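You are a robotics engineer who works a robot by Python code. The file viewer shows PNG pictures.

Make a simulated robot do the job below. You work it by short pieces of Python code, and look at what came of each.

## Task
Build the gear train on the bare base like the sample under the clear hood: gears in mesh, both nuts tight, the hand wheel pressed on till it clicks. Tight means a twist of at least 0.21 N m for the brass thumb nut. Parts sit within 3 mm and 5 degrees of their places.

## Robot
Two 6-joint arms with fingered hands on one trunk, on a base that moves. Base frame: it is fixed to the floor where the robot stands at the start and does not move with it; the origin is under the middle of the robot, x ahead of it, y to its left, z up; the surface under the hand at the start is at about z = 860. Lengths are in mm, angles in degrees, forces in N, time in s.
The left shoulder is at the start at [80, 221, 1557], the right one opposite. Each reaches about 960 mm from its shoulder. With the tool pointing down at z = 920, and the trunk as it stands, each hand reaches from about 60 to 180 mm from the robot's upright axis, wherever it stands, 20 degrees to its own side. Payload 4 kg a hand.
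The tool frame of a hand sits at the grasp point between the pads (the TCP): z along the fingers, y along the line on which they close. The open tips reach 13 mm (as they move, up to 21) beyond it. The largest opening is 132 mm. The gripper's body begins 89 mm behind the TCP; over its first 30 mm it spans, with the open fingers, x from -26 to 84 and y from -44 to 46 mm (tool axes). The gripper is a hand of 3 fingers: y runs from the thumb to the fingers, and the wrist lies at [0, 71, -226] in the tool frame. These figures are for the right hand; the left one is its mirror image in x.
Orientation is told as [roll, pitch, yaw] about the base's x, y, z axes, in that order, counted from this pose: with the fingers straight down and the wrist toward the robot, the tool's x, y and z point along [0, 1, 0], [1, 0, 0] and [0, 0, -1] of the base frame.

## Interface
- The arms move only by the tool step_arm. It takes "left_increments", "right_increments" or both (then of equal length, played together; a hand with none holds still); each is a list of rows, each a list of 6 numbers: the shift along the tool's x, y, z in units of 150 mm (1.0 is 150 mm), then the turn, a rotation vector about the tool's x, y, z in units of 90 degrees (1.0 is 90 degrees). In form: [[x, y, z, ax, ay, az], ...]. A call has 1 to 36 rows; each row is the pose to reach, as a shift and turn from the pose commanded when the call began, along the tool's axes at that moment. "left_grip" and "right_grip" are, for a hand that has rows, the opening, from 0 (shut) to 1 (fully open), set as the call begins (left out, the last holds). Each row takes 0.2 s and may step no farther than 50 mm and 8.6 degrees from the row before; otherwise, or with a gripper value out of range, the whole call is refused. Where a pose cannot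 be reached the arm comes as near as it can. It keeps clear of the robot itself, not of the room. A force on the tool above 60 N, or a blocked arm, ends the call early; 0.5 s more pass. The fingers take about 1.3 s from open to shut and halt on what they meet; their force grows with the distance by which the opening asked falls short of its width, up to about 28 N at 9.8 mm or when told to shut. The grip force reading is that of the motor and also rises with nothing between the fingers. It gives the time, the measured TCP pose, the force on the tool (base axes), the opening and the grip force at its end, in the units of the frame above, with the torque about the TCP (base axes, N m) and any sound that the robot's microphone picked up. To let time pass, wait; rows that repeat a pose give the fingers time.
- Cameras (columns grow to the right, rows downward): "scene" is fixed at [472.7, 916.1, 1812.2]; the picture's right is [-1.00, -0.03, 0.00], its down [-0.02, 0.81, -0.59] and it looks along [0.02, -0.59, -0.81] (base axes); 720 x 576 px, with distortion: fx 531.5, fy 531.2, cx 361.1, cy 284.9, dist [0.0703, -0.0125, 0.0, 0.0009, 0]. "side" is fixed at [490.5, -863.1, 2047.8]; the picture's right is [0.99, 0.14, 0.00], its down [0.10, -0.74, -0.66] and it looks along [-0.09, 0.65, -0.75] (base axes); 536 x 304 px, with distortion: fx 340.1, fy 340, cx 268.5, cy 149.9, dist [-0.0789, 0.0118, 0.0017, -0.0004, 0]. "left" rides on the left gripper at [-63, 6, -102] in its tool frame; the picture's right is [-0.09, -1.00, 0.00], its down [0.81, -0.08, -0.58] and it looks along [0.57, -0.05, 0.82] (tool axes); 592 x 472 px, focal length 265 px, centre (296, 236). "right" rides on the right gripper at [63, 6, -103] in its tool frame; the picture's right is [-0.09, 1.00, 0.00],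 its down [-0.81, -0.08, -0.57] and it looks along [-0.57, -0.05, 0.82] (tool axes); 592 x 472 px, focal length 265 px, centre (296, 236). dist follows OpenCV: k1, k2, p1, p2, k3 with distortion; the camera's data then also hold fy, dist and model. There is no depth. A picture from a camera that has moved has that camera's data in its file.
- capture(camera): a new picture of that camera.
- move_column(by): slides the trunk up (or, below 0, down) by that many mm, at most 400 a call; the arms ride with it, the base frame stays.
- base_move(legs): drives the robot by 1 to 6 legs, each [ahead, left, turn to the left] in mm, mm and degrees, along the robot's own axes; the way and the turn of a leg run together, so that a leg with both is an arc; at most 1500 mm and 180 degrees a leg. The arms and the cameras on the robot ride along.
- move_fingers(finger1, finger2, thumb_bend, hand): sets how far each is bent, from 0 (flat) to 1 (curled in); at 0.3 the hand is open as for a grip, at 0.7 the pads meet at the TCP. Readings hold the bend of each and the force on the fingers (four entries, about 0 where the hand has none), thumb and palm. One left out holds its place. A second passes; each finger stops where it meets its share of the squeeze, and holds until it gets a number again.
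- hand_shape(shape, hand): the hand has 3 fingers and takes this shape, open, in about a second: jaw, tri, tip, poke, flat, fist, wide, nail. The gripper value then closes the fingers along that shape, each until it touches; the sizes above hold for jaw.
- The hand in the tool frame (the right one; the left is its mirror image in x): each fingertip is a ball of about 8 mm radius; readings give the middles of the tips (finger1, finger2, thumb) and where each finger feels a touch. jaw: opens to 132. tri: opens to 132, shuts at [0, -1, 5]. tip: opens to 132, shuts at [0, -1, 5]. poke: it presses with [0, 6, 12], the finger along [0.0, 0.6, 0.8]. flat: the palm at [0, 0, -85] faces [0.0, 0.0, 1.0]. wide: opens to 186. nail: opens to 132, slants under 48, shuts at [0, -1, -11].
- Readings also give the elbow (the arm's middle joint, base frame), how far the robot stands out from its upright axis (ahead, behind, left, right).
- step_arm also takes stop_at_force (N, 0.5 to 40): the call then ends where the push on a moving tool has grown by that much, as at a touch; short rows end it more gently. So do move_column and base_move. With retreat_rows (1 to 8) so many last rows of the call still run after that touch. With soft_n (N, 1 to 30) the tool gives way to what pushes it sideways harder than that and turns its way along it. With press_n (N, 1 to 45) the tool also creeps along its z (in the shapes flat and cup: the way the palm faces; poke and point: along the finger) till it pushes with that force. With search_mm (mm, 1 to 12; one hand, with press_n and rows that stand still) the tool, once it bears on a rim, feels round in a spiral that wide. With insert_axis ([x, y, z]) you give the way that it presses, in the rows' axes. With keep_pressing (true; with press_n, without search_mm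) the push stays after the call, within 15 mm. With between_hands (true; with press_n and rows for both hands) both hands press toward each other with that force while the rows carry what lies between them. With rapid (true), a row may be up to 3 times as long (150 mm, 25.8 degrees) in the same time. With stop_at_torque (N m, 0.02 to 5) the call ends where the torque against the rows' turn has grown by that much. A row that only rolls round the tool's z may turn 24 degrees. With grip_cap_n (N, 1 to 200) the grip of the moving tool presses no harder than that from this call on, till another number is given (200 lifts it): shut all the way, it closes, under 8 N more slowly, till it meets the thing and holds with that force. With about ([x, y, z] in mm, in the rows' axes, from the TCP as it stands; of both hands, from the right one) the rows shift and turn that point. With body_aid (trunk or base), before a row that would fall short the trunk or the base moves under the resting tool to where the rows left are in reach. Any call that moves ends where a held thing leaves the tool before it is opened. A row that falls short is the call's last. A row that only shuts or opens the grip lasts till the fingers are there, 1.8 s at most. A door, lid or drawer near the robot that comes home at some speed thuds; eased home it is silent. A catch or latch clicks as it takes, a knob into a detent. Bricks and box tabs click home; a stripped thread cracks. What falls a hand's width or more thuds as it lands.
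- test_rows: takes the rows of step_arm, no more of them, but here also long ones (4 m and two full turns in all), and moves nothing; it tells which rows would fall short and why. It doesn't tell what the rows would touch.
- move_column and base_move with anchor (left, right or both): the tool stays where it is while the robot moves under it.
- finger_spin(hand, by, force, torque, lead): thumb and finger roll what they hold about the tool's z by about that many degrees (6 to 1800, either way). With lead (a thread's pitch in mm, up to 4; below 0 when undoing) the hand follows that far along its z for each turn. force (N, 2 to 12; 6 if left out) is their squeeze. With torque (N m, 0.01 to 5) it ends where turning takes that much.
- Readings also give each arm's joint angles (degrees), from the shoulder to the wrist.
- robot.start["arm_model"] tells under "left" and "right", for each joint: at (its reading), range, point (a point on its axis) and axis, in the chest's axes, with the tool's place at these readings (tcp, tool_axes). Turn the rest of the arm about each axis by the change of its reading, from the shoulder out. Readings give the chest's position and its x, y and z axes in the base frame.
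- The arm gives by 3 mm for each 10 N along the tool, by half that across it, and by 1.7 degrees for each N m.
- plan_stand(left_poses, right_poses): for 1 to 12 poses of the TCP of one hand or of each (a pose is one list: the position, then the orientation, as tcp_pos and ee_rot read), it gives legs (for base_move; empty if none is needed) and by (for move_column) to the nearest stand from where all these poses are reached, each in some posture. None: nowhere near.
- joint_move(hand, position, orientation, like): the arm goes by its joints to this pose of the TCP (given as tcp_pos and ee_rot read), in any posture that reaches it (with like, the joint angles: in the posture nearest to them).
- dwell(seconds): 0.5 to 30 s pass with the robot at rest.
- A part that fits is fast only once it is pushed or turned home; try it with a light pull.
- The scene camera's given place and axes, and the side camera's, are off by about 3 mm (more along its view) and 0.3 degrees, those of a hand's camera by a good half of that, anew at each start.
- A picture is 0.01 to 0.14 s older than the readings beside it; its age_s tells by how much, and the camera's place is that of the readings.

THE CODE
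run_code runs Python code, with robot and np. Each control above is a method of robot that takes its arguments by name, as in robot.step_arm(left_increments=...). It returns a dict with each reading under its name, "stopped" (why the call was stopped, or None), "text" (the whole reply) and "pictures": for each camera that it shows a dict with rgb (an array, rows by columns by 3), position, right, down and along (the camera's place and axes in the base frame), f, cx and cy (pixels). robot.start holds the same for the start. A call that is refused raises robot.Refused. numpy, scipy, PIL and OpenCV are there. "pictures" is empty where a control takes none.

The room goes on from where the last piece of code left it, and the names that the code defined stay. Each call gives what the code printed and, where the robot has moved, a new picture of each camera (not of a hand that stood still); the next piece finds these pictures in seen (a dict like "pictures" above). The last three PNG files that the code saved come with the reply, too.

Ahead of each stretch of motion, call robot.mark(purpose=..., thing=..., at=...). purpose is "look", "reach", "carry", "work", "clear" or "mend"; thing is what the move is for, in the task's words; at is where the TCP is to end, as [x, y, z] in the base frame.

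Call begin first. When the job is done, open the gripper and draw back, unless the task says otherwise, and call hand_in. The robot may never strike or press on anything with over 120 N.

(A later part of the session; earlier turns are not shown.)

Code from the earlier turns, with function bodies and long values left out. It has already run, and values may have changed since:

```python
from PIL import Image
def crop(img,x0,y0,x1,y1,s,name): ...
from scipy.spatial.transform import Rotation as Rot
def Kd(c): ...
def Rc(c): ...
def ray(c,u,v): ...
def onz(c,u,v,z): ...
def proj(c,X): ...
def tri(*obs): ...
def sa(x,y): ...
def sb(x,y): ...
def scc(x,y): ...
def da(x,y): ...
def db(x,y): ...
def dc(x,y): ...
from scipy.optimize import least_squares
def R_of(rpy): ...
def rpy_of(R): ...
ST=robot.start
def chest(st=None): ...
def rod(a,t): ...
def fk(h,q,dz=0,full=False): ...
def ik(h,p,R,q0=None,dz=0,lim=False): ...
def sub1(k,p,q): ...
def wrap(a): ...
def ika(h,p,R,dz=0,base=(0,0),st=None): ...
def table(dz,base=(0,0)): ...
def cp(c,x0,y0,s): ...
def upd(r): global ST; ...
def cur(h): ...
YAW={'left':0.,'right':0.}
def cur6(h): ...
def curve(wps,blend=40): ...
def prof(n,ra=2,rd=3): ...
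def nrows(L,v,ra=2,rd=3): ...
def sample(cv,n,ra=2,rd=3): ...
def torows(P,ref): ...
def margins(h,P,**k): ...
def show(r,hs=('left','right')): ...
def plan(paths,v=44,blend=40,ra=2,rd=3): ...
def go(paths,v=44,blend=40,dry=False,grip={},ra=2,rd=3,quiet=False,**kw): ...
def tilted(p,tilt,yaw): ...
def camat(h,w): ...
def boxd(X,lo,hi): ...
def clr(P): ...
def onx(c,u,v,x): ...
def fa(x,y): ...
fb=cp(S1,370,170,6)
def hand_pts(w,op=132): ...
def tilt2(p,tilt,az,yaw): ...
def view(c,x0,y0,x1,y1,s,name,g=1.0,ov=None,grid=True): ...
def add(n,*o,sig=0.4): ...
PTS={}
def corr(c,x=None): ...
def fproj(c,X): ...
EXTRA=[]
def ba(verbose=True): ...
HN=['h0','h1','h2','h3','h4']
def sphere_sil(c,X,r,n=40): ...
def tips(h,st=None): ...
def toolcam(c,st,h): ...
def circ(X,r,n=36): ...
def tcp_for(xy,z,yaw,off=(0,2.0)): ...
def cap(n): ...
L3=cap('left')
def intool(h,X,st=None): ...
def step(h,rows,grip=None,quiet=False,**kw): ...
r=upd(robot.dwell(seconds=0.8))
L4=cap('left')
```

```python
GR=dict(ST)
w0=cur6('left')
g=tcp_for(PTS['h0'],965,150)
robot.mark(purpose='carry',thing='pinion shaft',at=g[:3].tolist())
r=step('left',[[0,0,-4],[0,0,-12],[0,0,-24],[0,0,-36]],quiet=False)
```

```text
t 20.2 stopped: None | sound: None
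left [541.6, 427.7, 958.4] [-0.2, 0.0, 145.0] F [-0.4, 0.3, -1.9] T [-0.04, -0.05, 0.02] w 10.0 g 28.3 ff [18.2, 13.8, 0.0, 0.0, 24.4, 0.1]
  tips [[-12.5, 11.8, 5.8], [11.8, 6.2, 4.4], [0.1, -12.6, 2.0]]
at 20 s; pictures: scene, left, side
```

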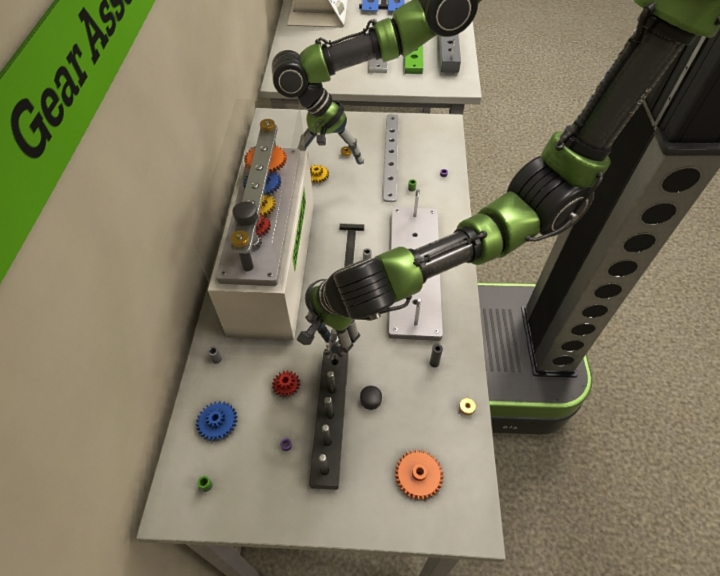

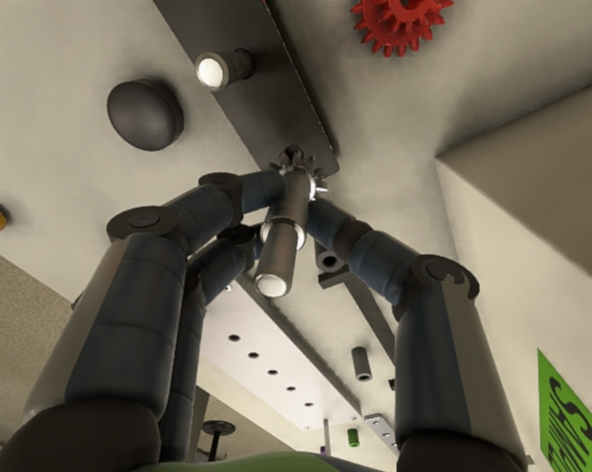

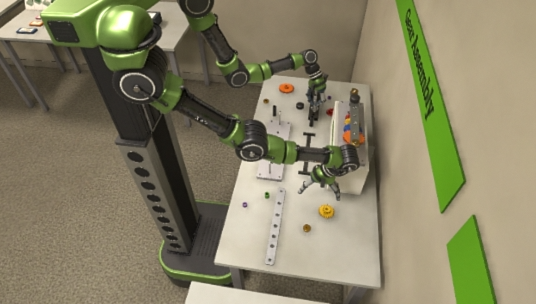

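```python
from scipy.ndimage import map_coordinates,gaussian_filter
from PIL import ImageDraw
def grab(n):
    c=dict(seen[n]);c['cam']=n;c['st']={k:v for k,v in ST.items() if k not in('pictures','text')};return c
def pj(c,X):
    Y=(X-c['position'])@np.array([c['right'],c['down'],c['along']]).T;x,y=Y[:,0]/Y[:,2],Y[:,1]/Y[:,2]
    if 'dist' in c:
        k1,k2,p1,p2,_=c['dist'];r2=x*x+y*y;f=1+k1*r2+k2*r2*r2
        x,y=x*f+2*p1*x*y+p2*(r2+2*x*x),y*f+p1*(r2+2*y*y)+2*p2*x*y
    return np.c_[c['f']*x+c['cx'],c.get('fy',c['f'])*y+c['cy']]
def finger_caps(h,st):
    out=[]
    for t in st[h+'_fingertips']:
        t=np.array(t);s=np.sign(t[1]) if abs(t[1])>3 else (1 if abs(t[0])>6 else -1);a=abs(t[1])
        dip=np.array([t[0],s*np.interp(a,[0,12,28,74],[21,29,40,65]),np.interp(a,[12,28,74],[-13,-15,-21])])
        pip=np.array([t[0],s*np.interp(a,[0,12,28,74],[37,41,49,54]),np.interp(a,[12,28,74],[-46,-48,-52])])
        mcp=np.array([t[0],s*33,-100])
        out+=[(t,dip,9.0),(dip,pip,11.5),(pip,mcp,13)]
    return out
def segd(P,a,b):
    t=np.clip((P-a)@(b-a)/((b-a)@(b-a)),0,1);return np.linalg.norm(P-a-t[...,None]*(b-a),axis=-1)
def axis_frame(x):
    # x: point of the axis (3) and two lean angles (deg): the axis is about +z of the frame
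    u=np.array([np.tan(np.radians(x[3])),np.tan(np.radians(x[4])),1.]);u/=np.linalg.norm(u)
    a=np.cross([0,1,0],u);a/=np.linalg.norm(a);return np.array(x[:3]),a,np.cross(u,a),u
def body_pts(c,x,feats):
    o,a,b,u=axis_frame(x);Pn=[];Tn=[]
    for f in feats:
        if f[0]=='c':
            _,s,r=f[:3];t=np.linspace(0,2*np.pi,f[3] if len(f)>3 else 40,endpoint=False)
            Pn.append(o+s*u+r*(np.outer(np.cos(t),a)+np.outer(np.sin(t),b)));Tn.append(-np.outer(np.sin(t),a)+np.outer(np.cos(t),b))
        elif f[0]=='s':
            _,s0,s1,r=f;d=c['position']-o;d=d-u*(d@u);L=np.linalg.norm(d);d/=L;e=np.cross(u,d);k=min(r/L,0.99)
            ss=np.linspace(s0,s1,max(3,int(abs(s1-s0)/1.5)))
            for sg in(1,-1):
                Pn.append(o+np.outer(ss,u)+r*(k*d+sg*np.sqrt(1-k*k)*e));Tn.append(np.tile(u,(len(ss),1)))
    return np.vstack(Pn),np.vstack(Tn)
def visible(c,X,x,solids,caps):
    o,a,b,u=axis_frame(x);d=c['position']-X;d/=np.linalg.norm(d,axis=1)[:,None]
    Q=X[:,None,:]+d[:,None,:]*np.arange(0.8,110,1.0)[None,:,None];ok=np.ones(len(X),bool)
    s=(Q-o)@u;rr=np.linalg.norm(Q-o-s[...,None]*u,axis=-1)
    for so in solids:
        s0,s1,r=so[:3];ri=so[3] if len(so)>3 else -1
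        ok&=~((s>s0+.3)&(s<s1-.3)&(rr<r-0.25)&(rr>ri+.25)).any(1)
    for p,q,r in caps: ok&=~(segd(Q,p,q)<r).any(1)
    return ok
def world_caps(c):
    st=c.get('st');h=c['cam']
    if st is None or h not in('left','right'): return []
    p=np.array(st[h+'_tcp_pos']);R=R_of(st[h+'_ee_rot']);return [(p+R@a,p+R@b,r) for a,b,r in finger_caps(h,st)]
def efit(c,x0,feats,solids,sig,ks=(5,3,2,1.5),extra_caps=[],name=None,scale=6,g=0.6,pad=14,thr=2.5):
    cc=corr(c);img=gaussian_filter(255*(c['rgb']/255.)**0.7,(0.6,0.6,0));x0=np.array(x0,float);x=x0.copy();caps=world_caps(c)+list(extra_caps);sig=np.array(sig,float)
    for k in ks:
        X,Tg=body_pts(cc,x,feats);p=pj(cc,X);t=pj(cc,X+0.1*Tg)-p;t/=np.linalg.norm(t,axis=1)[:,None];n=np.c_[-t[:,1],t[:,0]]
        ok=visible(cc,X,x,solids,caps)&(p[:,0]>3)&(p[:,1]>3)&(p[:,0]<img.shape[1]-4)&(p[:,1]<img.shape[0]-4)
        ds=np.arange(-k-.5,k+.51,0.25);S=p[:,None,:]+n[:,None,:]*ds[None,:,None]
        V=np.stack([map_coordinates(img[...,j],[S[...,1],S[...,0]],order=3,mode='nearest') for j in range(3)],-1)
        G=np.linalg.norm(V[:,4:]-V[:,:-4],axis=-1)/np.sqrt(3);dd=ds[2:-2]
        j=np.argmax(G*np.exp(-0.5*(dd/(1.2*k))**2),1);i=np.arange(len(p));ok&=(j>0)&(j<len(dd)-1)&(G[i,j]>thr)
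        j=np.clip(j,1,len(dd)-2);den=G[i,j-1]-2*G[i,j]+G[i,j+1];off=dd[j]+0.25*np.clip(0.5*(G[i,j-1]-G[i,j+1])/np.where(abs(den)>1e-6,den,-1),-2,2)
        E=p+n*off[:,None];w=np.sqrt(np.clip(G[i,j]/15,0.1,1))
        def f(z):
            r=((pj(cc,body_pts(cc,z,feats)[0])-E)*n).sum(1)*w
            return np.r_[r[ok]/0.35,(z-x0)/sig*2]
        s=least_squares(f,x,loss='cauchy',x_scale=np.minimum(sig,1));x=s.x
    rs=s.fun[:-5]*0.35
    if name:
        X,_=body_pts(cc,x,feats);p=pj(cc,X);H,W=img.shape[:2]
        x0_,y0_=np.maximum(p.min(0)-pad,0).astype(int);x1_,y1_=np.minimum(p.max(0)+pad,[W,H]).astype(int)
        a=(255*(c['rgb'][y0_:y1_,x0_:x1_]/255.)**g).astype(np.uint8);im=Image.fromarray(a).resize((a.shape[1]*scale,a.shape[0]*scale),Image.BICUBIC);d=ImageDraw.Draw(im)
        for q,o in zip(p,ok):
            if o:
                u,v=(q-[x0_,y0_]+.5)*scale-.5;d.ellipse([u-1,v-1,u+1,v+1],fill=(0,255,255))
        if isinstance(name,list): name.append(im)
        else: im.save(name)
    print('  fit',np.round(x,2).tolist(),'n',int(ok.sum()),'med res px %.2f'%np.median(abs(rs)))
    return x
def sheet(ims,name):
    W=sum(i.width+6 for i in ims);H=max(i.height for i in ims);o=Image.new('RGB',(W,H),(255,255,255));x=0
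    for i in ims:o.paste(i,(x,0));x+=i.width+6
    o.save(name)
L5=grab('left')
# drive shaft: origin at the pinion's underside
DRF=[('c',87,4.6),('c',85.5,6),('s',62,84,6),('c',59.5,9),('s',22,58,9)];DRS=[(0,12,13),(12,59.5,9),(59.5,85.5,6)]
ims=[]
x3=efit(L3,[540.6,430.6,880.5,0,0],DRF,DRS,[3,3,3,1,1],name=ims)
cc=corr(L5);top=onz(cc,271,286,x3[2]+87+35.8);pin=onz(cc,299,187,x3[2]+12+35.8);u=top-pin;print(top,pin)
x5=efit(L5,np.r_[pin-12*u/75,np.degrees(np.arctan(u[:2]/u[2]))],DRF,DRS,[3,3,1,5,5],name=ims)
sheet(ims,'a.png')
```

```text
fit [539.61, 429.25, 878.72, -0.22, -0.3] n 167 med res px 0.39
[ 536.2  432.2 1001.5] [543.8 426.2 926.5]
  fit [540.6, 425.37, 914.64, -2.88, 4.42] n 140 med res px 0.35
Traceback (most recent call last):
  File "code28", line 90, in <module>
    sheet(ims,'a.png')
    ~~~~~^^^^^^^^^^^^^
  File "code28", line 80, in sheet
    W=sum(i.width+6 for i in ims);H=max(i.height for i in ims);o=Image.new('RGB',(W,H),(255,255,255));x=0
                                    ~~~^^^^^^^^^^^^^^^^^^^^^^^
ValueError: max() iterable argument is empty
at 20 s; pictures: none, as the robot has not moved
```

```python
ims=[None]
x3=efit(L3,[540.6,430.6,880.5,0,0],DRF,DRS,[3,3,3,1,1],name=ims)
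x5=efit(L5,np.r_[pin-12*u/75,np.degrees(np.arctan(u[:2]/u[2]))],DRF,DRS,[3,3,1,5,5],name=ims)
def IM(): return [None]
_sheet=sheet
def sheet(ims,name='a.png'): _sheet([i for i in ims if i is not None],name)
sheet(ims)
```

```text
fit [539.61, 429.25, 878.72, -0.22, -0.3] n 167 med res px 0.39
  fit [540.6, 425.37, 914.64, -2.88, 4.42] n 140 med res px 0.35
at 20 s; pictures: a.png
```

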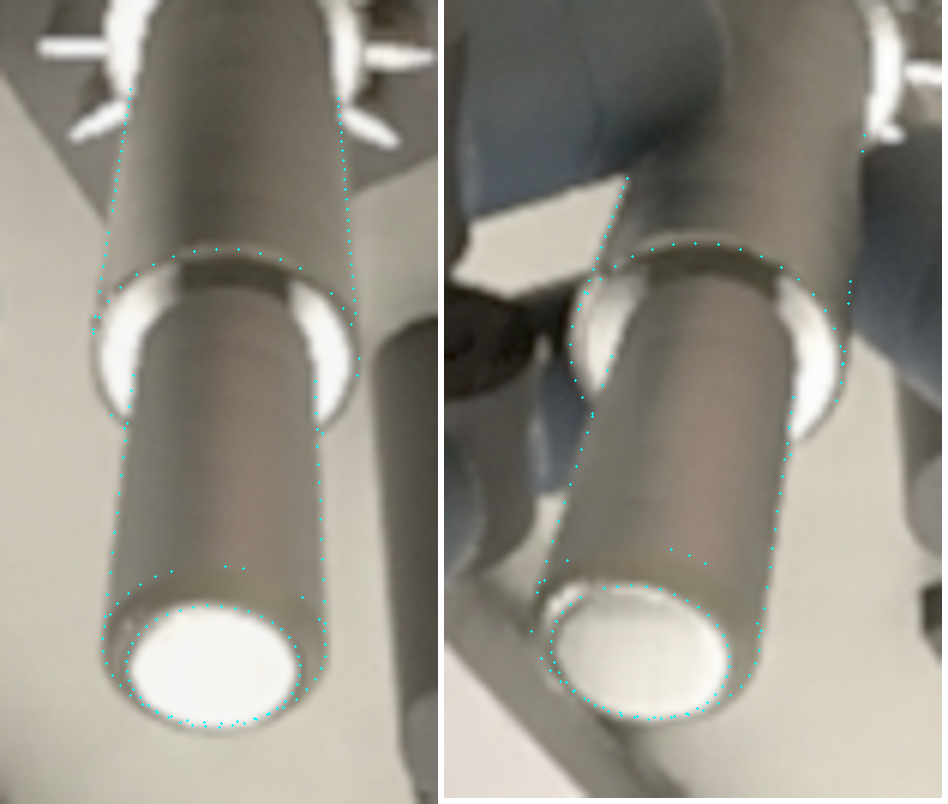

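```python
DRF=[('c',87,4.4),('s',62,84,5.95),('c',59.5,9.1),('s',22,58,9.1)]
ims=IM()
x3=efit(L3,[540.6,430.6,880.5,0,0],DRF,DRS,[3,3,.1,1,1],name=ims)
x5=efit(L5,[542,427,880.5+35.8,-3,4.5],DRF,DRS,[3,3,.1,5,5],name=ims)
sheet(ims)
def held(h,x,st):
    o,a,b,u=axis_frame(x);R=R_of(st[h+'_ee_rot']);return R.T@(o-st[h+'_tcp_pos']),R.T@u
def pose_for(H,X,yaw):
    o,u=H;k=np.cross(u,[0,0,-1.]);s=np.linalg.norm(k)
    A=Rot.from_rotvec(k/max(s,1e-9)*np.arctan2(s,-u[2])).as_matrix();R=R_of([0,0,yaw])@A;r=rpy_of(R);r[2]=yaw+wrap(r[2]-yaw)
    return np.r_[np.array(X)-R@o,r]
H=held('left',x5,L5['st']);print(H[0],np.round(H[1],3))
g=pose_for(H,PTS['h0']+[0,0,36],150);print(g)
w0=cur6('left')
path=[w0+[-8,-5,40,0,0,0],g+[35,25,45,0,0,0],g]
PP=plan({'left':path},blend=50)['left'];print(PP,margins('left',PP))
```

```text
fit [539.48, 429.25, 879.01, -0.06, -0.19] n 129 med res px 0.22
  fit [539.87, 424.39, 916.28, -1.8, 5.9] n 116 med res px 0.25
[ 3.8 -0.5 42.1] [-0.1  0.1 -1. ]
[381.4 281.7 956.3  -4.   -4.8 150.2]
[[ 538.6  425.6  970.7   -0.2   -0.   145. ]
 [ 526.3  414.8  990.    -0.5   -0.4  145.4]
 [ 499.6  389.1  999.2   -1.3   -1.4  146.5]
 [ 472.2  361.9  999.9   -2.2   -2.5  147.7]
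 [ 444.7  334.8 1000.3   -3.1   -3.7  148.9]
 [ 417.2  309.5  991.6   -3.7   -4.5  149.8]
 [ 398.1  293.9  976.5   -4.    -4.8  150.1]
 [ 386.8  285.6  963.3   -4.    -4.8  150.2]
 [ 381.4  281.7  956.3   -4.    -4.8  150.2]] [35, 32, 31, 32, 34, 31, 30, 31, 31]
at 20 s; pictures: a.png
```

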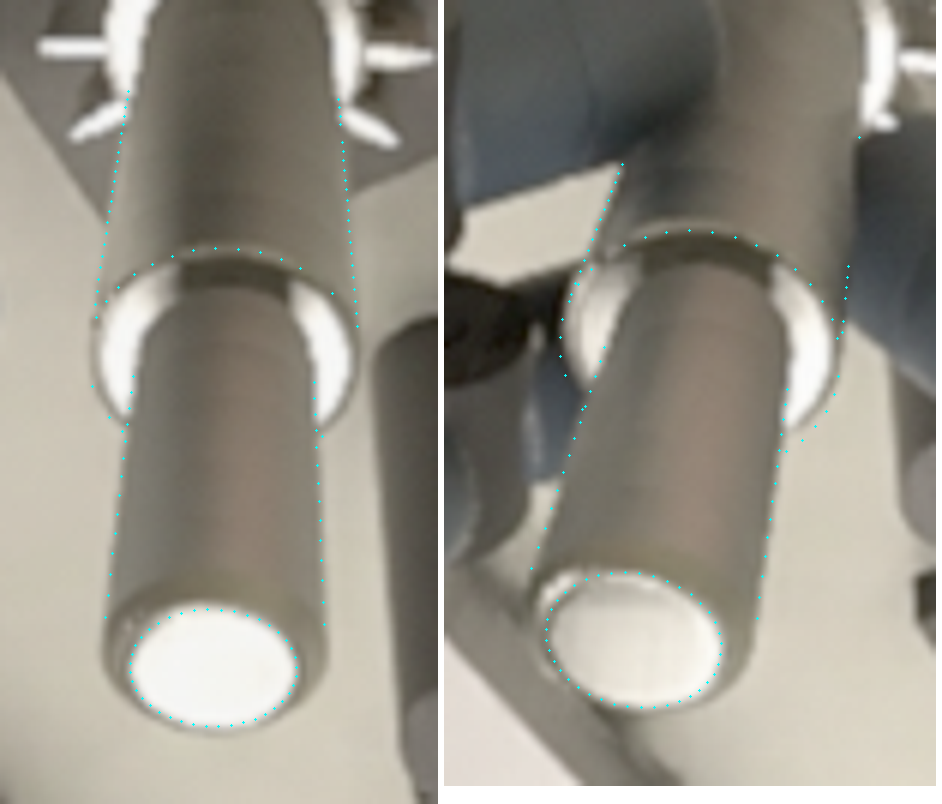

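```python
import inspect
def efit(c,x0,feats,solids,sig,ks=(5,3,2,1.5),extra_caps=[],name=None,scale=6,g=0.6,pad=14,thr=2.5,marks=[],draw=[],quiet=False):
    cc=corr(c);img=gaussian_filter(255*(c['rgb']/255.)**0.7,(0.6,0.6,0));x0=np.array(x0,float);x=x0.copy();caps=world_caps(c)+list(extra_caps);sig=np.array(sig,float)
    for k in ks:
        X,Tg=body_pts(cc,x,feats);p=pj(cc,X);t=pj(cc,X+0.1*Tg)-p;t/=np.linalg.norm(t,axis=1)[:,None];n=np.c_[-t[:,1],t[:,0]]
        ok=visible(cc,X,x,solids,caps)&(p[:,0]>3)&(p[:,1]>3)&(p[:,0]<img.shape[1]-4)&(p[:,1]<img.shape[0]-4)
        ds=np.arange(-k-.5,k+.51,0.25);S=p[:,None,:]+n[:,None,:]*ds[None,:,None]
        V=np.stack([map_coordinates(img[...,j],[S[...,1],S[...,0]],order=3,mode='nearest') for j in range(3)],-1)
        G=np.linalg.norm(V[:,4:]-V[:,:-4],axis=-1)/np.sqrt(3);dd=ds[2:-2]
        j=np.argmax(G*np.exp(-0.5*(dd/(1.2*k))**2),1);i=np.arange(len(p));ok&=(j>0)&(j<len(dd)-1)&(G[i,j]>thr)
        j=np.clip(j,1,len(dd)-2);den=G[i,j-1]-2*G[i,j]+G[i,j+1];off=dd[j]+0.25*np.clip(0.5*(G[i,j-1]-G[i,j+1])/np.where(abs(den)>1e-6,den,-1),-2,2)
        E=p+n*off[:,None];w=np.sqrt(np.clip(G[i,j]/15,0.1,1))
        def res(z): return ((pj(cc,body_pts(cc,z,feats)[0])-E)*n).sum(1)[ok]
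        def f(z):
            r=res(z)/max(0.5,k/4);r=np.sign(r)*np.sqrt(np.log1p(r*r))*w[ok]*0.5
            o,a,b,u=axis_frame(z)
            m=[(pj(cc,(o+s_*u)[None])[0]-[uu,vv])/sg for s_,uu,vv,sg in marks]
            return np.concatenate([r,(z-x0)/sig]+m)
        x=least_squares(f,x,x_scale=np.minimum(sig,1)).x
    rs=res(x)
    if name is not None:
        X,_=body_pts(cc,x,feats);p=pj(cc,X);H,W=img.shape[:2]
        pd=pj(cc,body_pts(cc,x,draw)[0]) if draw else np.zeros((0,2));al=np.vstack([p,pd])
        x0_,y0_=np.maximum(al.min(0)-pad,0).astype(int);x1_,y1_=np.minimum(al.max(0)+pad,[W,H]).astype(int)
        a=(255*(c['rgb'][y0_:y1_,x0_:x1_]/255.)**g).astype(np.uint8);im=Image.fromarray(a).resize((a.shape[1]*scale,a.shape[0]*scale),Image.BICUBIC);d=ImageDraw.Draw(im)
        for pp,col in((p[ok],(0,255,255)),(pd,(255,0,255))):
            for q in pp:
                u,v=(q-[x0_,y0_]+.5)*scale-.5;d.ellipse([u-1,v-1,u+1,v+1],fill=col)
        if isinstance(name,list): name.append(im)
        else: im.save(name)
    if not quiet: print('  fit',np.round(x,2).tolist(),'n',int(ok.sum()),'med res px %.2f'%np.median(abs(rs)))
    return x
ims=IM();DRD=[('c',12,17.5,60),('c',12,11.5)]
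x3=efit(L3,[540.6,430.6,880.5,0,0],DRF,DRS,[3,3,.1,1,1],name=ims,draw=DRD)
x5=efit(L5,[542,427,880.5+35.8,-3,4.5],DRF,DRS,[3,3,.1,5,5],name=ims,draw=DRD)
sheet(ims)
```

```text
fit [539.94, 429.69, 880.46, 0.19, 0.45] n 128 med res px 0.32
  fit [540.03, 424.56, 916.29, -1.9, 5.79] n 117 med res px 0.27
at 20 s; pictures: a.png
```

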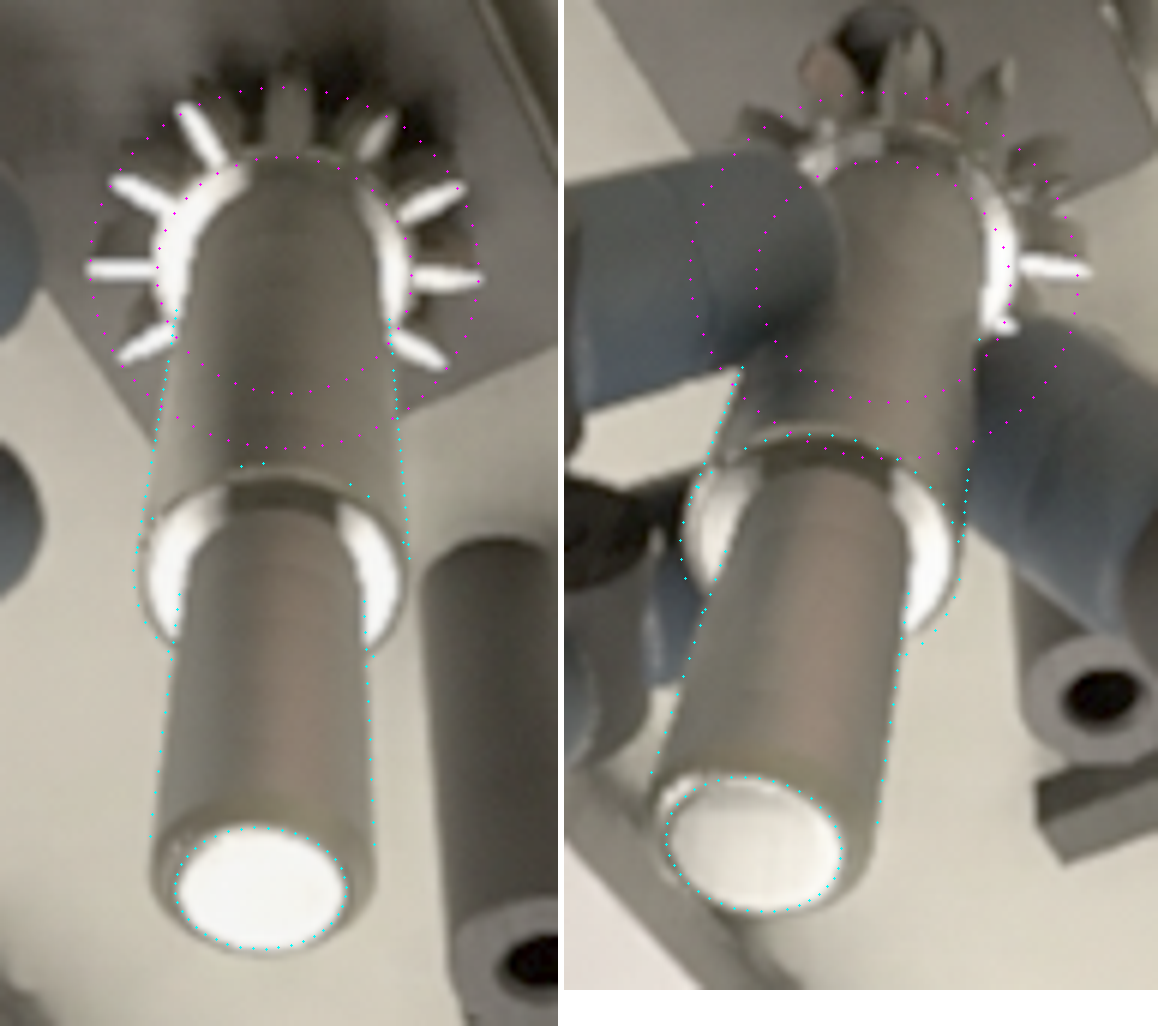

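```python
pc=pj(corr(L5),(axis_frame(x5)[0]+12*axis_frame(x5)[3])[None])[0]+[2,-3.5]
x5=efit(L5,[542,427,880.5+35.8,-3,4.5],DRF,DRS,[3,3,.1,5,5],marks=[(12,pc[0],pc[1],0.3)])
H=held('left',x5,L5['st']);print(H[0],np.round(H[1],3).tolist())
g=pose_for(H,PTS['h0']+[0,0,36],150);print(g)
w0=cur6('left')
robot.mark(purpose='carry',thing='pinion shaft',at=g[:3].tolist())
r=go({'left':[w0+[-8,-5,40,0,0,0],g+[35,25,45,0,0,0],g]},blend=50,v=36,rd=4)
print(r['left_fingertips'])
```

```text
fit [542.21, 426.11, 916.3, -3.36, 4.85] n 108 med res px 0.34
[ 1.1 -1.4 42.1] [-0.039, 0.096, -0.995]
[380.3 280.7 956.2  -2.3  -5.5 150.1]
t 23.0 stopped: None | sound: None
left [380.2, 280.6, 957.0] [-2.1, -5.6, 150.0] F [-0.1, 0.7, -2.3] T [-0.07, 0.01, -0.01] w 9.0 g 27.9 ff [23.8, 17.5, 0.0, 0.0, 23.9, 0.1]
[[-12.5, 11.8, 5.8], [11.9, 3.5, 3.3], [0.1, -12.6, 2.0]]
at 23 s; pictures: scene, left, side
```

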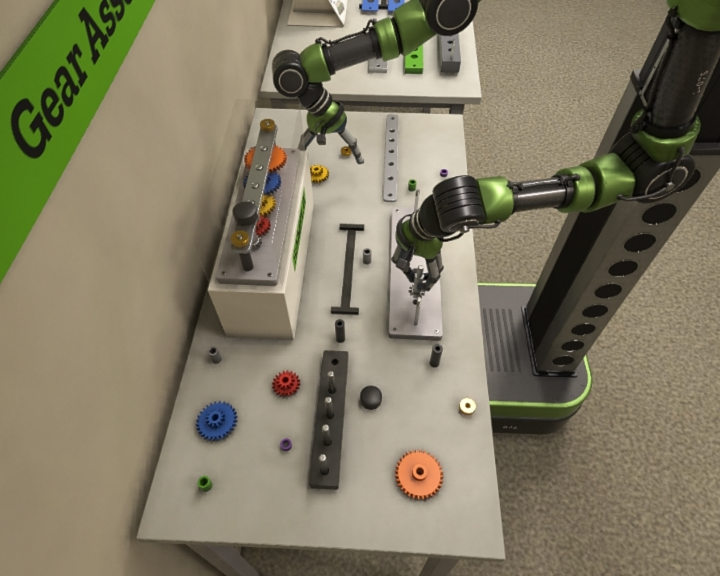

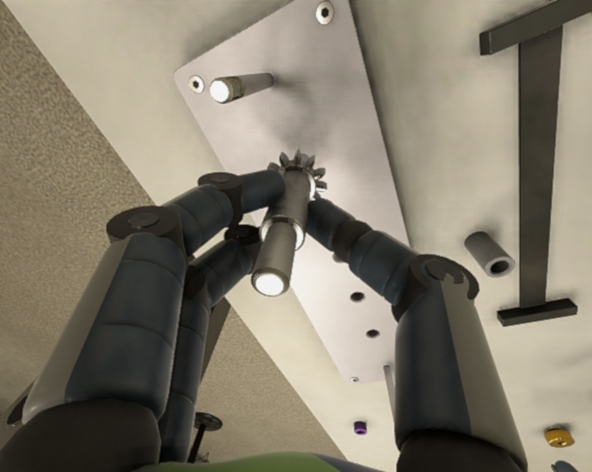

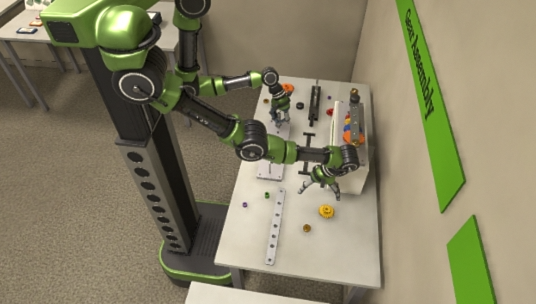

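```python
L6=grab('left');S6=grab('scene')
f1=view(L6,235,135,345,305,7,'a.png',0.6)
f2=view(L6,180,0,350,115,6,'b.png')
f3=view(L6,330,225,540,440,5,'c.png')
```

```text
at 23 s; pictures: a.png, b.png, c.png
```

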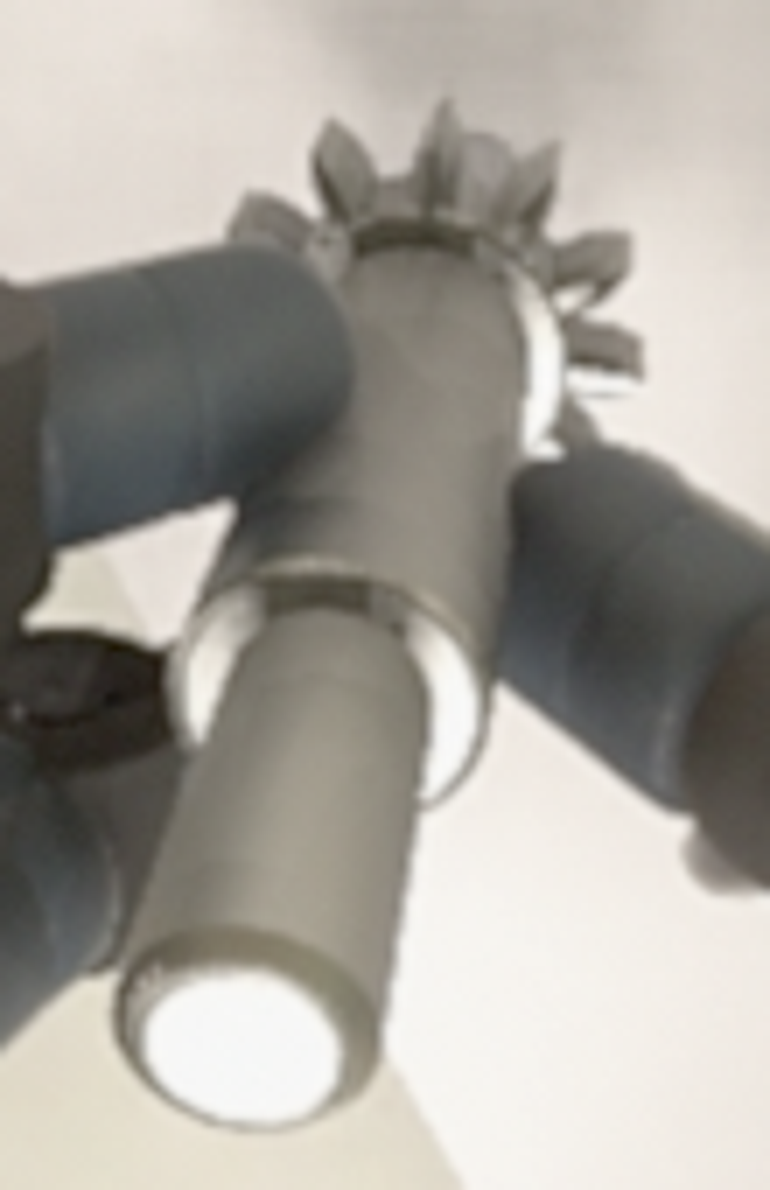

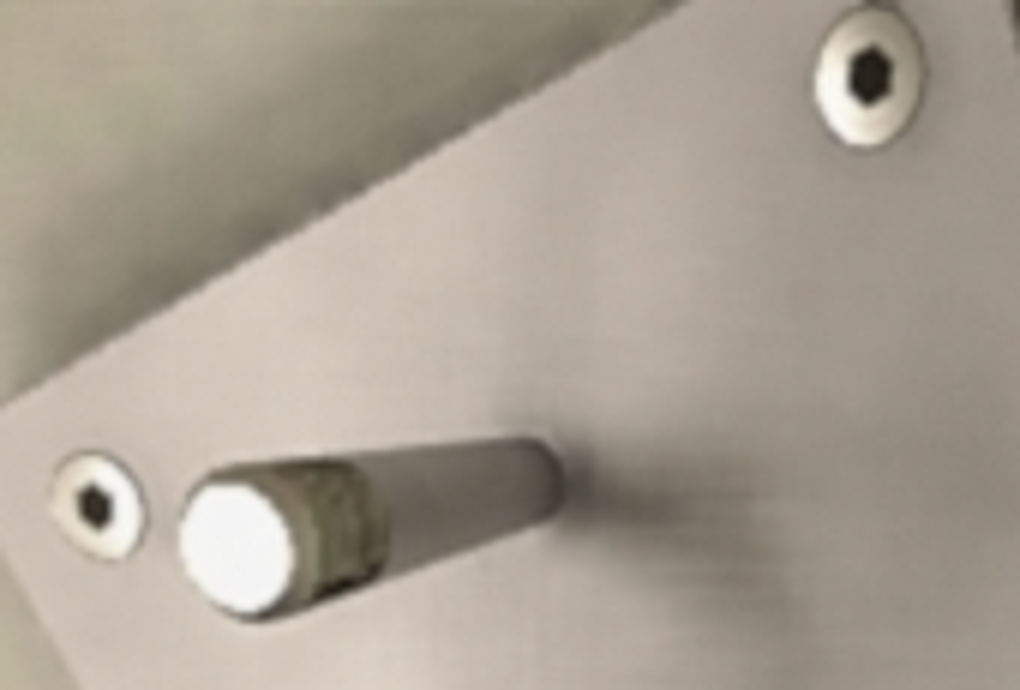

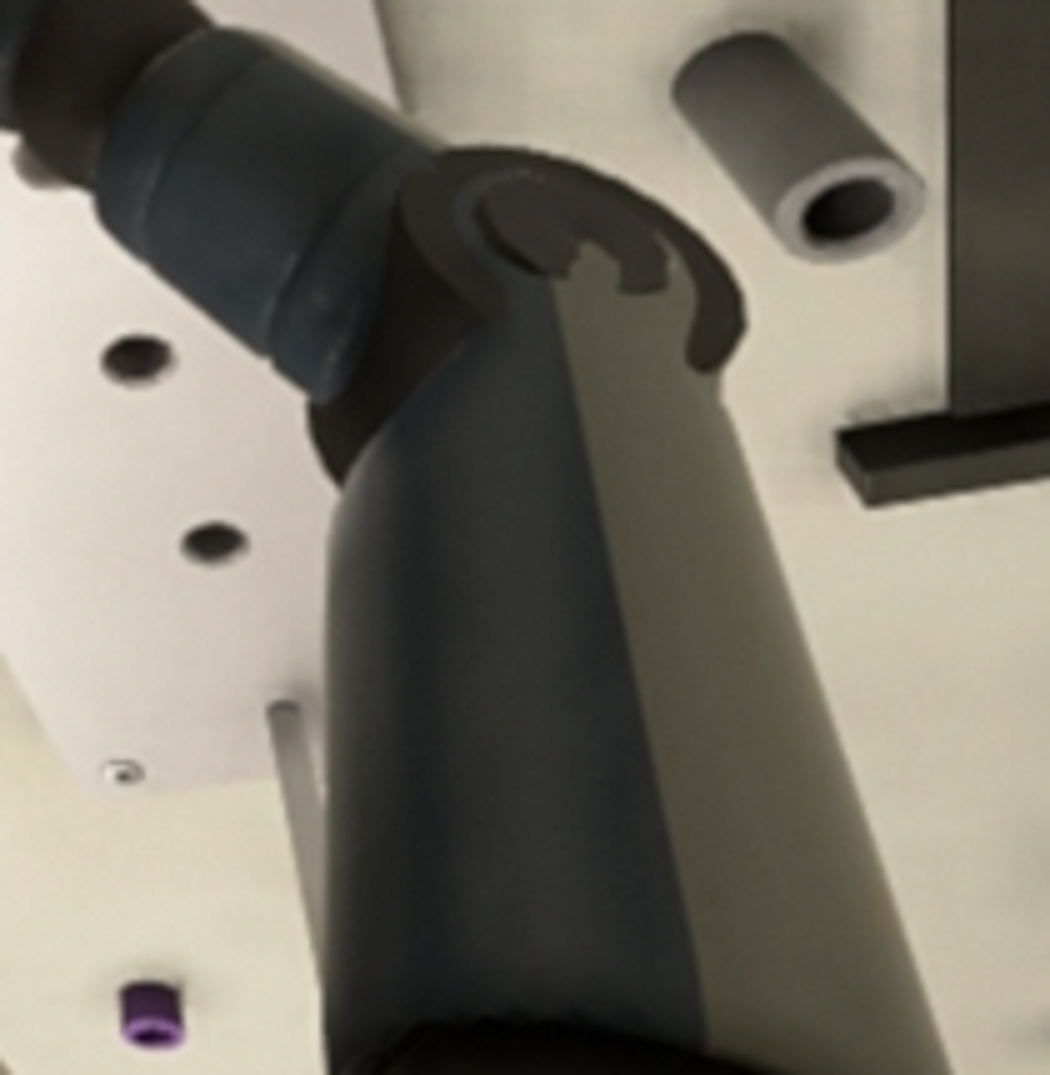

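```python
add('studL top',f2(237,546));add('base screw3',f2(95,506));add('base screw4',f2(871,76),cp(L3,170,290,5)(232,147),fb(152,955));add('h3',f3(137,358));add('h4',f3(214,542));add('base screw2',f3(124,773));add('purpleR',f3(154,1032));add('grey',f3(849,208))
add('studL foot',f2(528,480),cp(L3,170,290,5)(103,258),fb(275,922),sig=0.6)
EXTRA.append(lambda Q,c:np.r_[Q['studL foot'][2]-Q['h0'][2],Q['studL foot'][:2]-Q['studL top'][:2]]/0.2)
ba(False)
for n in HN+['studL top','studR top','drive top','pinion','ax0 top','ax0 foot','grey','purpleR']: print(n,PTS[n])
ims=IM()
o6=np.array(ST['left_tcp_pos'])+R_of(ST['left_ee_rot'])@H[0];print(o6)
x6=efit(L6,np.r_[o6,0,0],DRF+[('c',12,11.9)],DRS,[3,3,.1,5,5],marks=[(12,)+f1(425,352)[1:]+(0.5,)],name=ims,draw=[('c',12,17.5,60),('c',0,17.5,60),('c',-15,6)])
sheet(ims)
```

```text
scene [0.26, 1.92, -5.79, 0.43, 0.05, 0.01] [2.22, 2.29, 2.32, 0.12, 0.12, 0.12]
side [0.09, -0.3, 0.66, -0.06, 0.01, 0.15] [2.69, 2.72, 3.8, 0.11, 0.1, 0.17]
left [0.81, -0.38, 3.63, 0.07, -0.27, 0.18] [0.58, 0.97, 1.49, 0.09, 0.11, 0.1]
right [-0.98, 0.83, -0.31, 0.05, 0.03, 0.06] [1.19, 1.28, 1.76, 0.15, 0.16, 0.15]
cost 23.515941490608355 292
h0 [378.  281.3 876.6]
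h1 [376.9 241.3 876.6]
h2 [376.1 196.4 876.6]
h3 [375.  146.4 876.6]
h4 [373.9  91.4 876.6]
studL top [378.6 335.9 962.5]
studR top [373.8  34.2 962.6]
drive top [540.9 430.7 966.2]
pinion [540.8 430.4 891.2]
ax0 top [541.7 490.2 947.3]
ax0 foot [542.2 490.2 879.8]
grey [484.5 159.6 894.2]
purpleR [ 292.5 -135.3  869.2]
[378.1 282.3 915. ]
  fit [379.34, 284.51, 914.92, -0.94, -0.61] n 126 med res px 0.43
at 23 s; pictures: a.png
```

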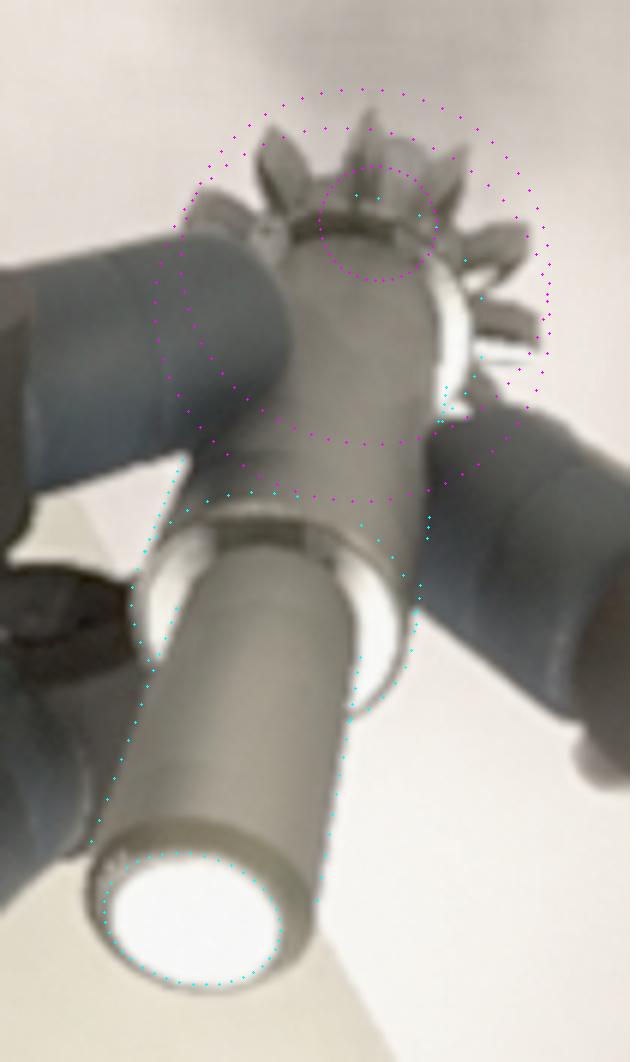

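```python
def cfit(Pn):
    Pn=np.array(Pn)[:,:2];A=np.c_[2*Pn,np.ones(len(Pn))];s=np.linalg.lstsq(A,(Pn**2).sum(1),rcond=None)[0];return s[:2],np.sqrt(s[2]+s[:2]@s[:2])
cc=corr(L6);p6=np.array(ST['left_tcp_pos']);R6=R_of(ST['left_ee_rot'])
print(PTS['sleeve'],PTS['pinion'],PTS['drive top'])
for dz in (0,-1):
  dd=p6[2]-922.4+dz
  top=onz(cc,*f1(243,1046)[1:],PTS['drive top'][2]+dd);sl=onz(cc,*f1(328,692)[1:],PTS['sleeve'][2]+dd)
  tp=[onz(cc,*f1(*q)[1:],PTS['pinion'][2]-11.5+dd) for q in [(447,100),(330,120),(560,143),(240,195),(632,238),(642,350)]]
  print(top,sl,cfit(tp),onz(cc,*f1(425,352)[1:],PTS['pinion'][2]+dd),np.array(tp)[:,:2].tolist())
print((proj(cc,PTS['h0'])-[235,135]+.5)*7-.5, onz(cc,*f1(478,133)[1:],876.6))
```

```text
[540.6 430.2 938.1] [540.8 430.4 891.2] [540.9 430.7 966.2]
[ 377.5  282.7 1000.8] [377.5 283.2 972.7] (array([377.5, 282.9]), np.float64(17.886634909748594)) [379.1 284.1 925.8] [[386.2845467978313, 298.3895625293349], [377.25286991613956, 300.5840722494451], [393.0298300687103, 291.95979108975456], [367.96766830456727, 298.11324212774673], [395.442756022699, 282.8071332875105], [392.8195894006438, 273.7444665229948]]
[376.9 282.  999.8] [377.1 282.7 971.7] (array([377.3, 282.5]), np.float64(18.00990894258531)) [378.8 283.8 924.8] [[386.10336402485984, 298.1895392690117], [377.0094411568151, 300.39917346975585], [392.8951355410477, 291.7154540801106], [367.6602462757349, 297.91131447733386], [395.3246912923564, 282.49971649543915], [392.6834459019953, 273.37459016343274]]
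[473.  196.2] [381.  286.8 876.6]
at 23 s; pictures: none, as the robot has not moved
```

```python
w0=cur6('left');d=np.array([0.5,-1.5,0,0,0,0]);dz=lambda z:np.array([0,0,z,0,0,0.])
robot.mark(purpose='carry',thing='pinion shaft',at=(w0+d+dz(-38))[:3].tolist())
def rel(h,pts,grip=None,quiet=False,**kw):
    w0=cur6(h);Pp=[w0+np.r_[np.array(p,float),np.zeros(6-len(p))] for p in pts];a={h+'_increments':torows(Pp,w0)}
    if grip is not None: a[h+'_grip']=float(np.clip(grip/132,0,1))
    r=upd(robot.step_arm(**a,**kw));YAW[h]=Pp[-1][5]
    if not quiet: show(r,[h]);print('  tips',r[h+'_fingertips'],'meanF',r.get(h+'_mean force'))
    return r
r=rel('left',[[.4,-1.2,-4],[.5,-1.5,-9]]+[[.5,-1.5,-z] for z in (13,17,20,23,26,29,32,35,37,39,41)],stop_at_force=5)
```

```text
t 25.3 stopped: stopped in row 9 (left hand): the force on the tool changed by as much as was asked; the commanded pose now lies on the row's line, as far along as the tool got | sound: None
left [379.6, 279.5, 932.7] [-2.0, -5.6, 150.0] F [0.0, -0.3, -0.7] T [-0.01, 0.0, 0.0] w 9.0 g 27.9 ff [24.8, 17.7, 0.0, 0.0, 23.5, 0.0]
  tips [[-12.5, 11.8, 5.8], [11.9, 3.5, 3.3], [0.1, -12.6, 2.0]] meanF None
at 25 s; pictures: scene, left, side
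```

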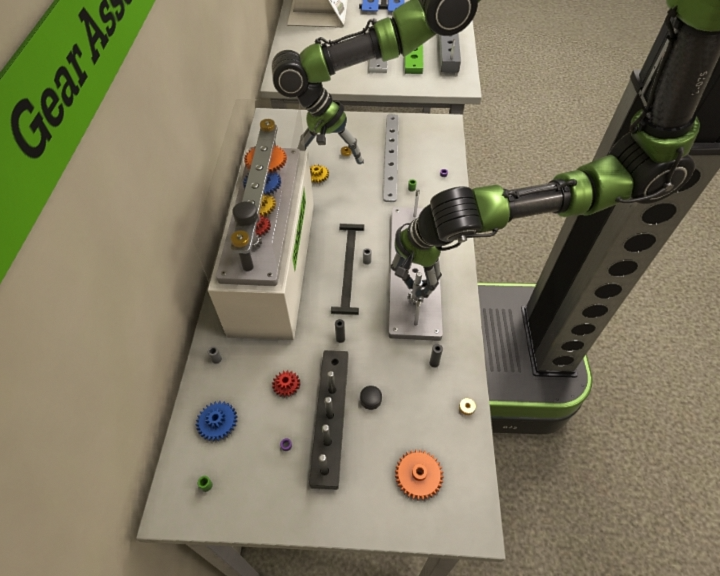

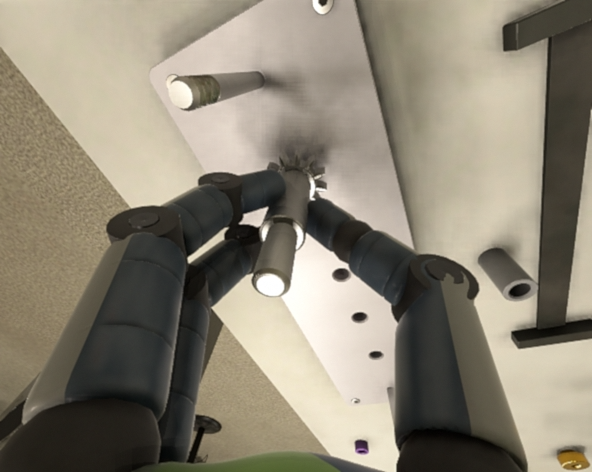

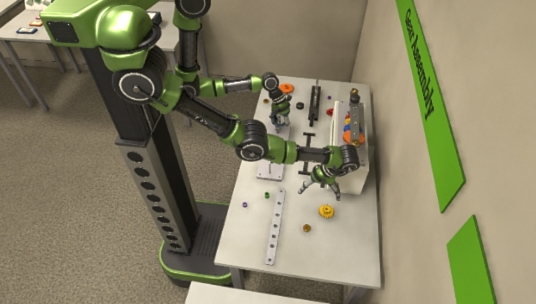

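```python
def down_axis(h): return [float(x) for x in R_of(ST[h+'_ee_rot']).T@[0,0,-1.]]
robot.mark(purpose='work',thing='pinion shaft',at=[380.7,279.1,919])
r=step('left',[[0,0,0]]*3,press_n=8,search_mm=3,insert_axis=down_axis('left'))
print(r['text'][:400])
```

```text
t 30.7 stopped: stopped in row 3 (left hand): it sank and bears again, or is held from two sides; the commanded pose is now the measured one | sound: None
left [380.4, 278.6, 919.4] [-0.4, -6.5, 149.8] F [-0.2, -1.3, 1.2] T [-0.04, 0.0, 0.0] w 8.9 g 28.1 ff [26.9, 18.8, 0.0, 0.0, 23.7, 0.0]
  tips [[-12.5, 11.8, 5.8], [11.9, 3.5, 3.3], [-0.8, -10.3, 2.2]]
time_s: 30.7
left_tcp_pos: [380.4, 278.6, 919.4]
left_ee_rot: [-0.4, -6.5, 149.8]
left_contact_force: [-0.2, -1.3, 1.2]
left_mean force: [-0.73, -0.15, 2.06]
left_ft_torque: [-0.04, 0.0, 0.0]
left_grip_width: 8.9
left_grasp_force: 28.1
left_shape: tip
left_bend: [0.68, 0.72, 0.67]
left_finger forces: [26.9, 18.8, 0.0, 0.0, 23.7, 0.0]
left_fingertips: [[-12.5, 11.8, 5.8], [11.9, 3.5, 3.3], [-0.8, -
at 31 s; pictures: scene, left, side
```

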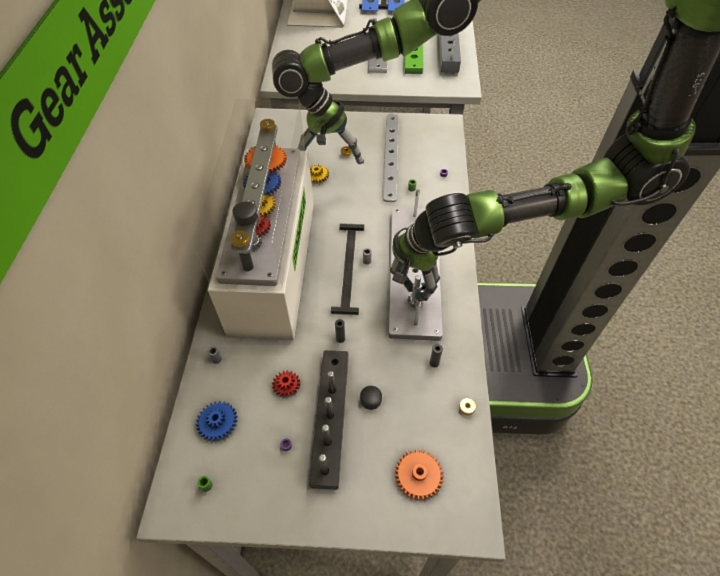

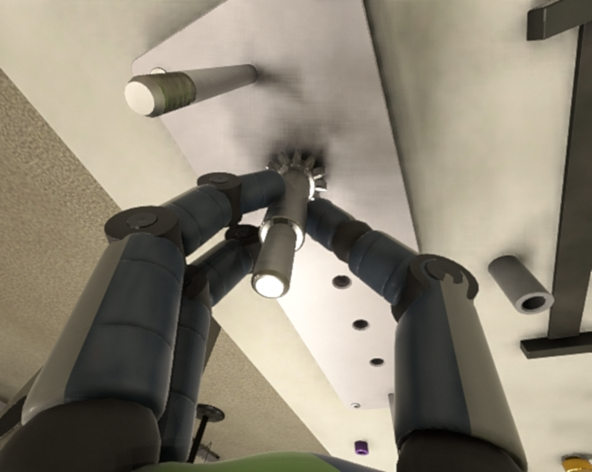

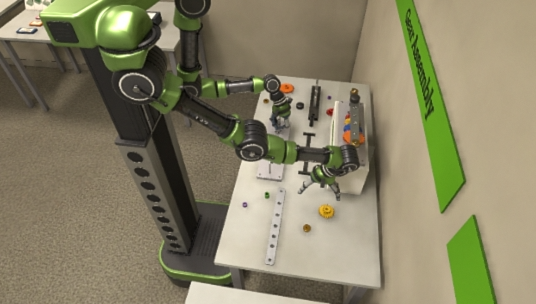

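```python
REF={}
def meas6(h):
    p,r=cur(h); r=r.copy(); r[2]=YAW[h]+wrap(r[2]-YAW[h]); return np.r_[p,r]
def cur6(h): return REF[h].copy() if h in REF else meas6(h)
def sync(h): REF[h]=meas6(h)
def run(PP,grip={},quiet=False,**kw):
    a={h+'_increments':torows(Pp,cur6(h)) for h,Pp in PP.items()}
    for h,g_ in grip.items(): a[h+'_grip']=float(np.clip(g_/132,0,1))
    r=upd(robot.step_arm(**a,**kw))
    for h,Pp in PP.items():
        YAW[h]=Pp[-1][5]
        if r['stopped'] is None and 'press_n' not in kw and 'soft_n' not in kw: REF[h]=np.array(Pp[-1])
        else: sync(h)
    if not quiet:
        show(r,PP.keys())
        for h in PP: print('  err',meas6(h)-PP[h][-1],'tips',r[h+'_fingertips'],'meanF',r.get(h+'_mean force'))
    return r
def go(paths,v=44,blend=40,grip={},ra=2,rd=4,dry=False,**kw):
    PP=plan(paths,v,blend,ra,rd)
    for h,Pp in PP.items():
        m=margins(h,Pp)
        if dry or any(x is None or x<5 for x in m): print(h,len(Pp),'margins',m)
    if dry: return PP
    return run(PP,grip,**kw)
def rel(h,pts,grip=None,**kw):
    w0=cur6(h);return run({h:[w0+np.r_[np.array(p,float),np.zeros(6-len(p))] for p in pts]},{} if grip is None else {h:grip},**kw)
def grip(h,mm,**kw): return rel(h,[[0,0,0]],mm,**kw)
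def up(w,z): w=np.array(w,float);w[2]=z;return w
sync('left')
robot.mark(purpose='clear',thing='pinion shaft',at=[380,279,990])
r=grip('left',34)
L7=cap('left')
w0=cur6('left')
g=tcp_for((PTS['ax0 top']+PTS['ax0 foot'])/2,940,150,(0,3.0))
robot.mark(purpose='reach',thing='axle',at=g[:3].tolist())
r=go({'left':[up(w0,1000),up(g,1000),g]},blend=[22,35],v=38,rd=5,grip={'left':28})
```

```text
t 32.8 stopped: None | sound: None
left [381.9, 278.4, 918.2] [-0.4, -6.6, 149.8] F [-1.4, 0.7, 0.5] T [0.02, 0.0, 0.0] w 32.9 g 0.1 ff [0.0, 0.0, 0.0, 0.0, 0.0, 0.1]
  err [ 1.5 -0.2 -1.2  0.  -0.1  0. ] tips [[-12.0, 25.3, 5.5], [12.2, 24.3, 5.4], [0.0, -26.0, 3.5]] meanF [-0.24, -0.3, 0.4]
t 36.5 stopped: None | sound: None
left [543.3, 489.2, 938.3] [0.0, 0.0, 150.2] F [-0.1, 0.4, -0.4] T [0.03, -0.02, 0.01] w 28.2 g 0.0 ff [0.1, 0.1, 0.1, 0.0, 0.0, 0.0]
  err [-1.2  0.5 -1.7  0.   0.   0.2] tips [[-12.3, 21.5, 4.9], [12.4, 21.4, 5.0], [-0.4, -23.4, 3.9]] meanF None
at 37 s; pictures: scene, left, side
```

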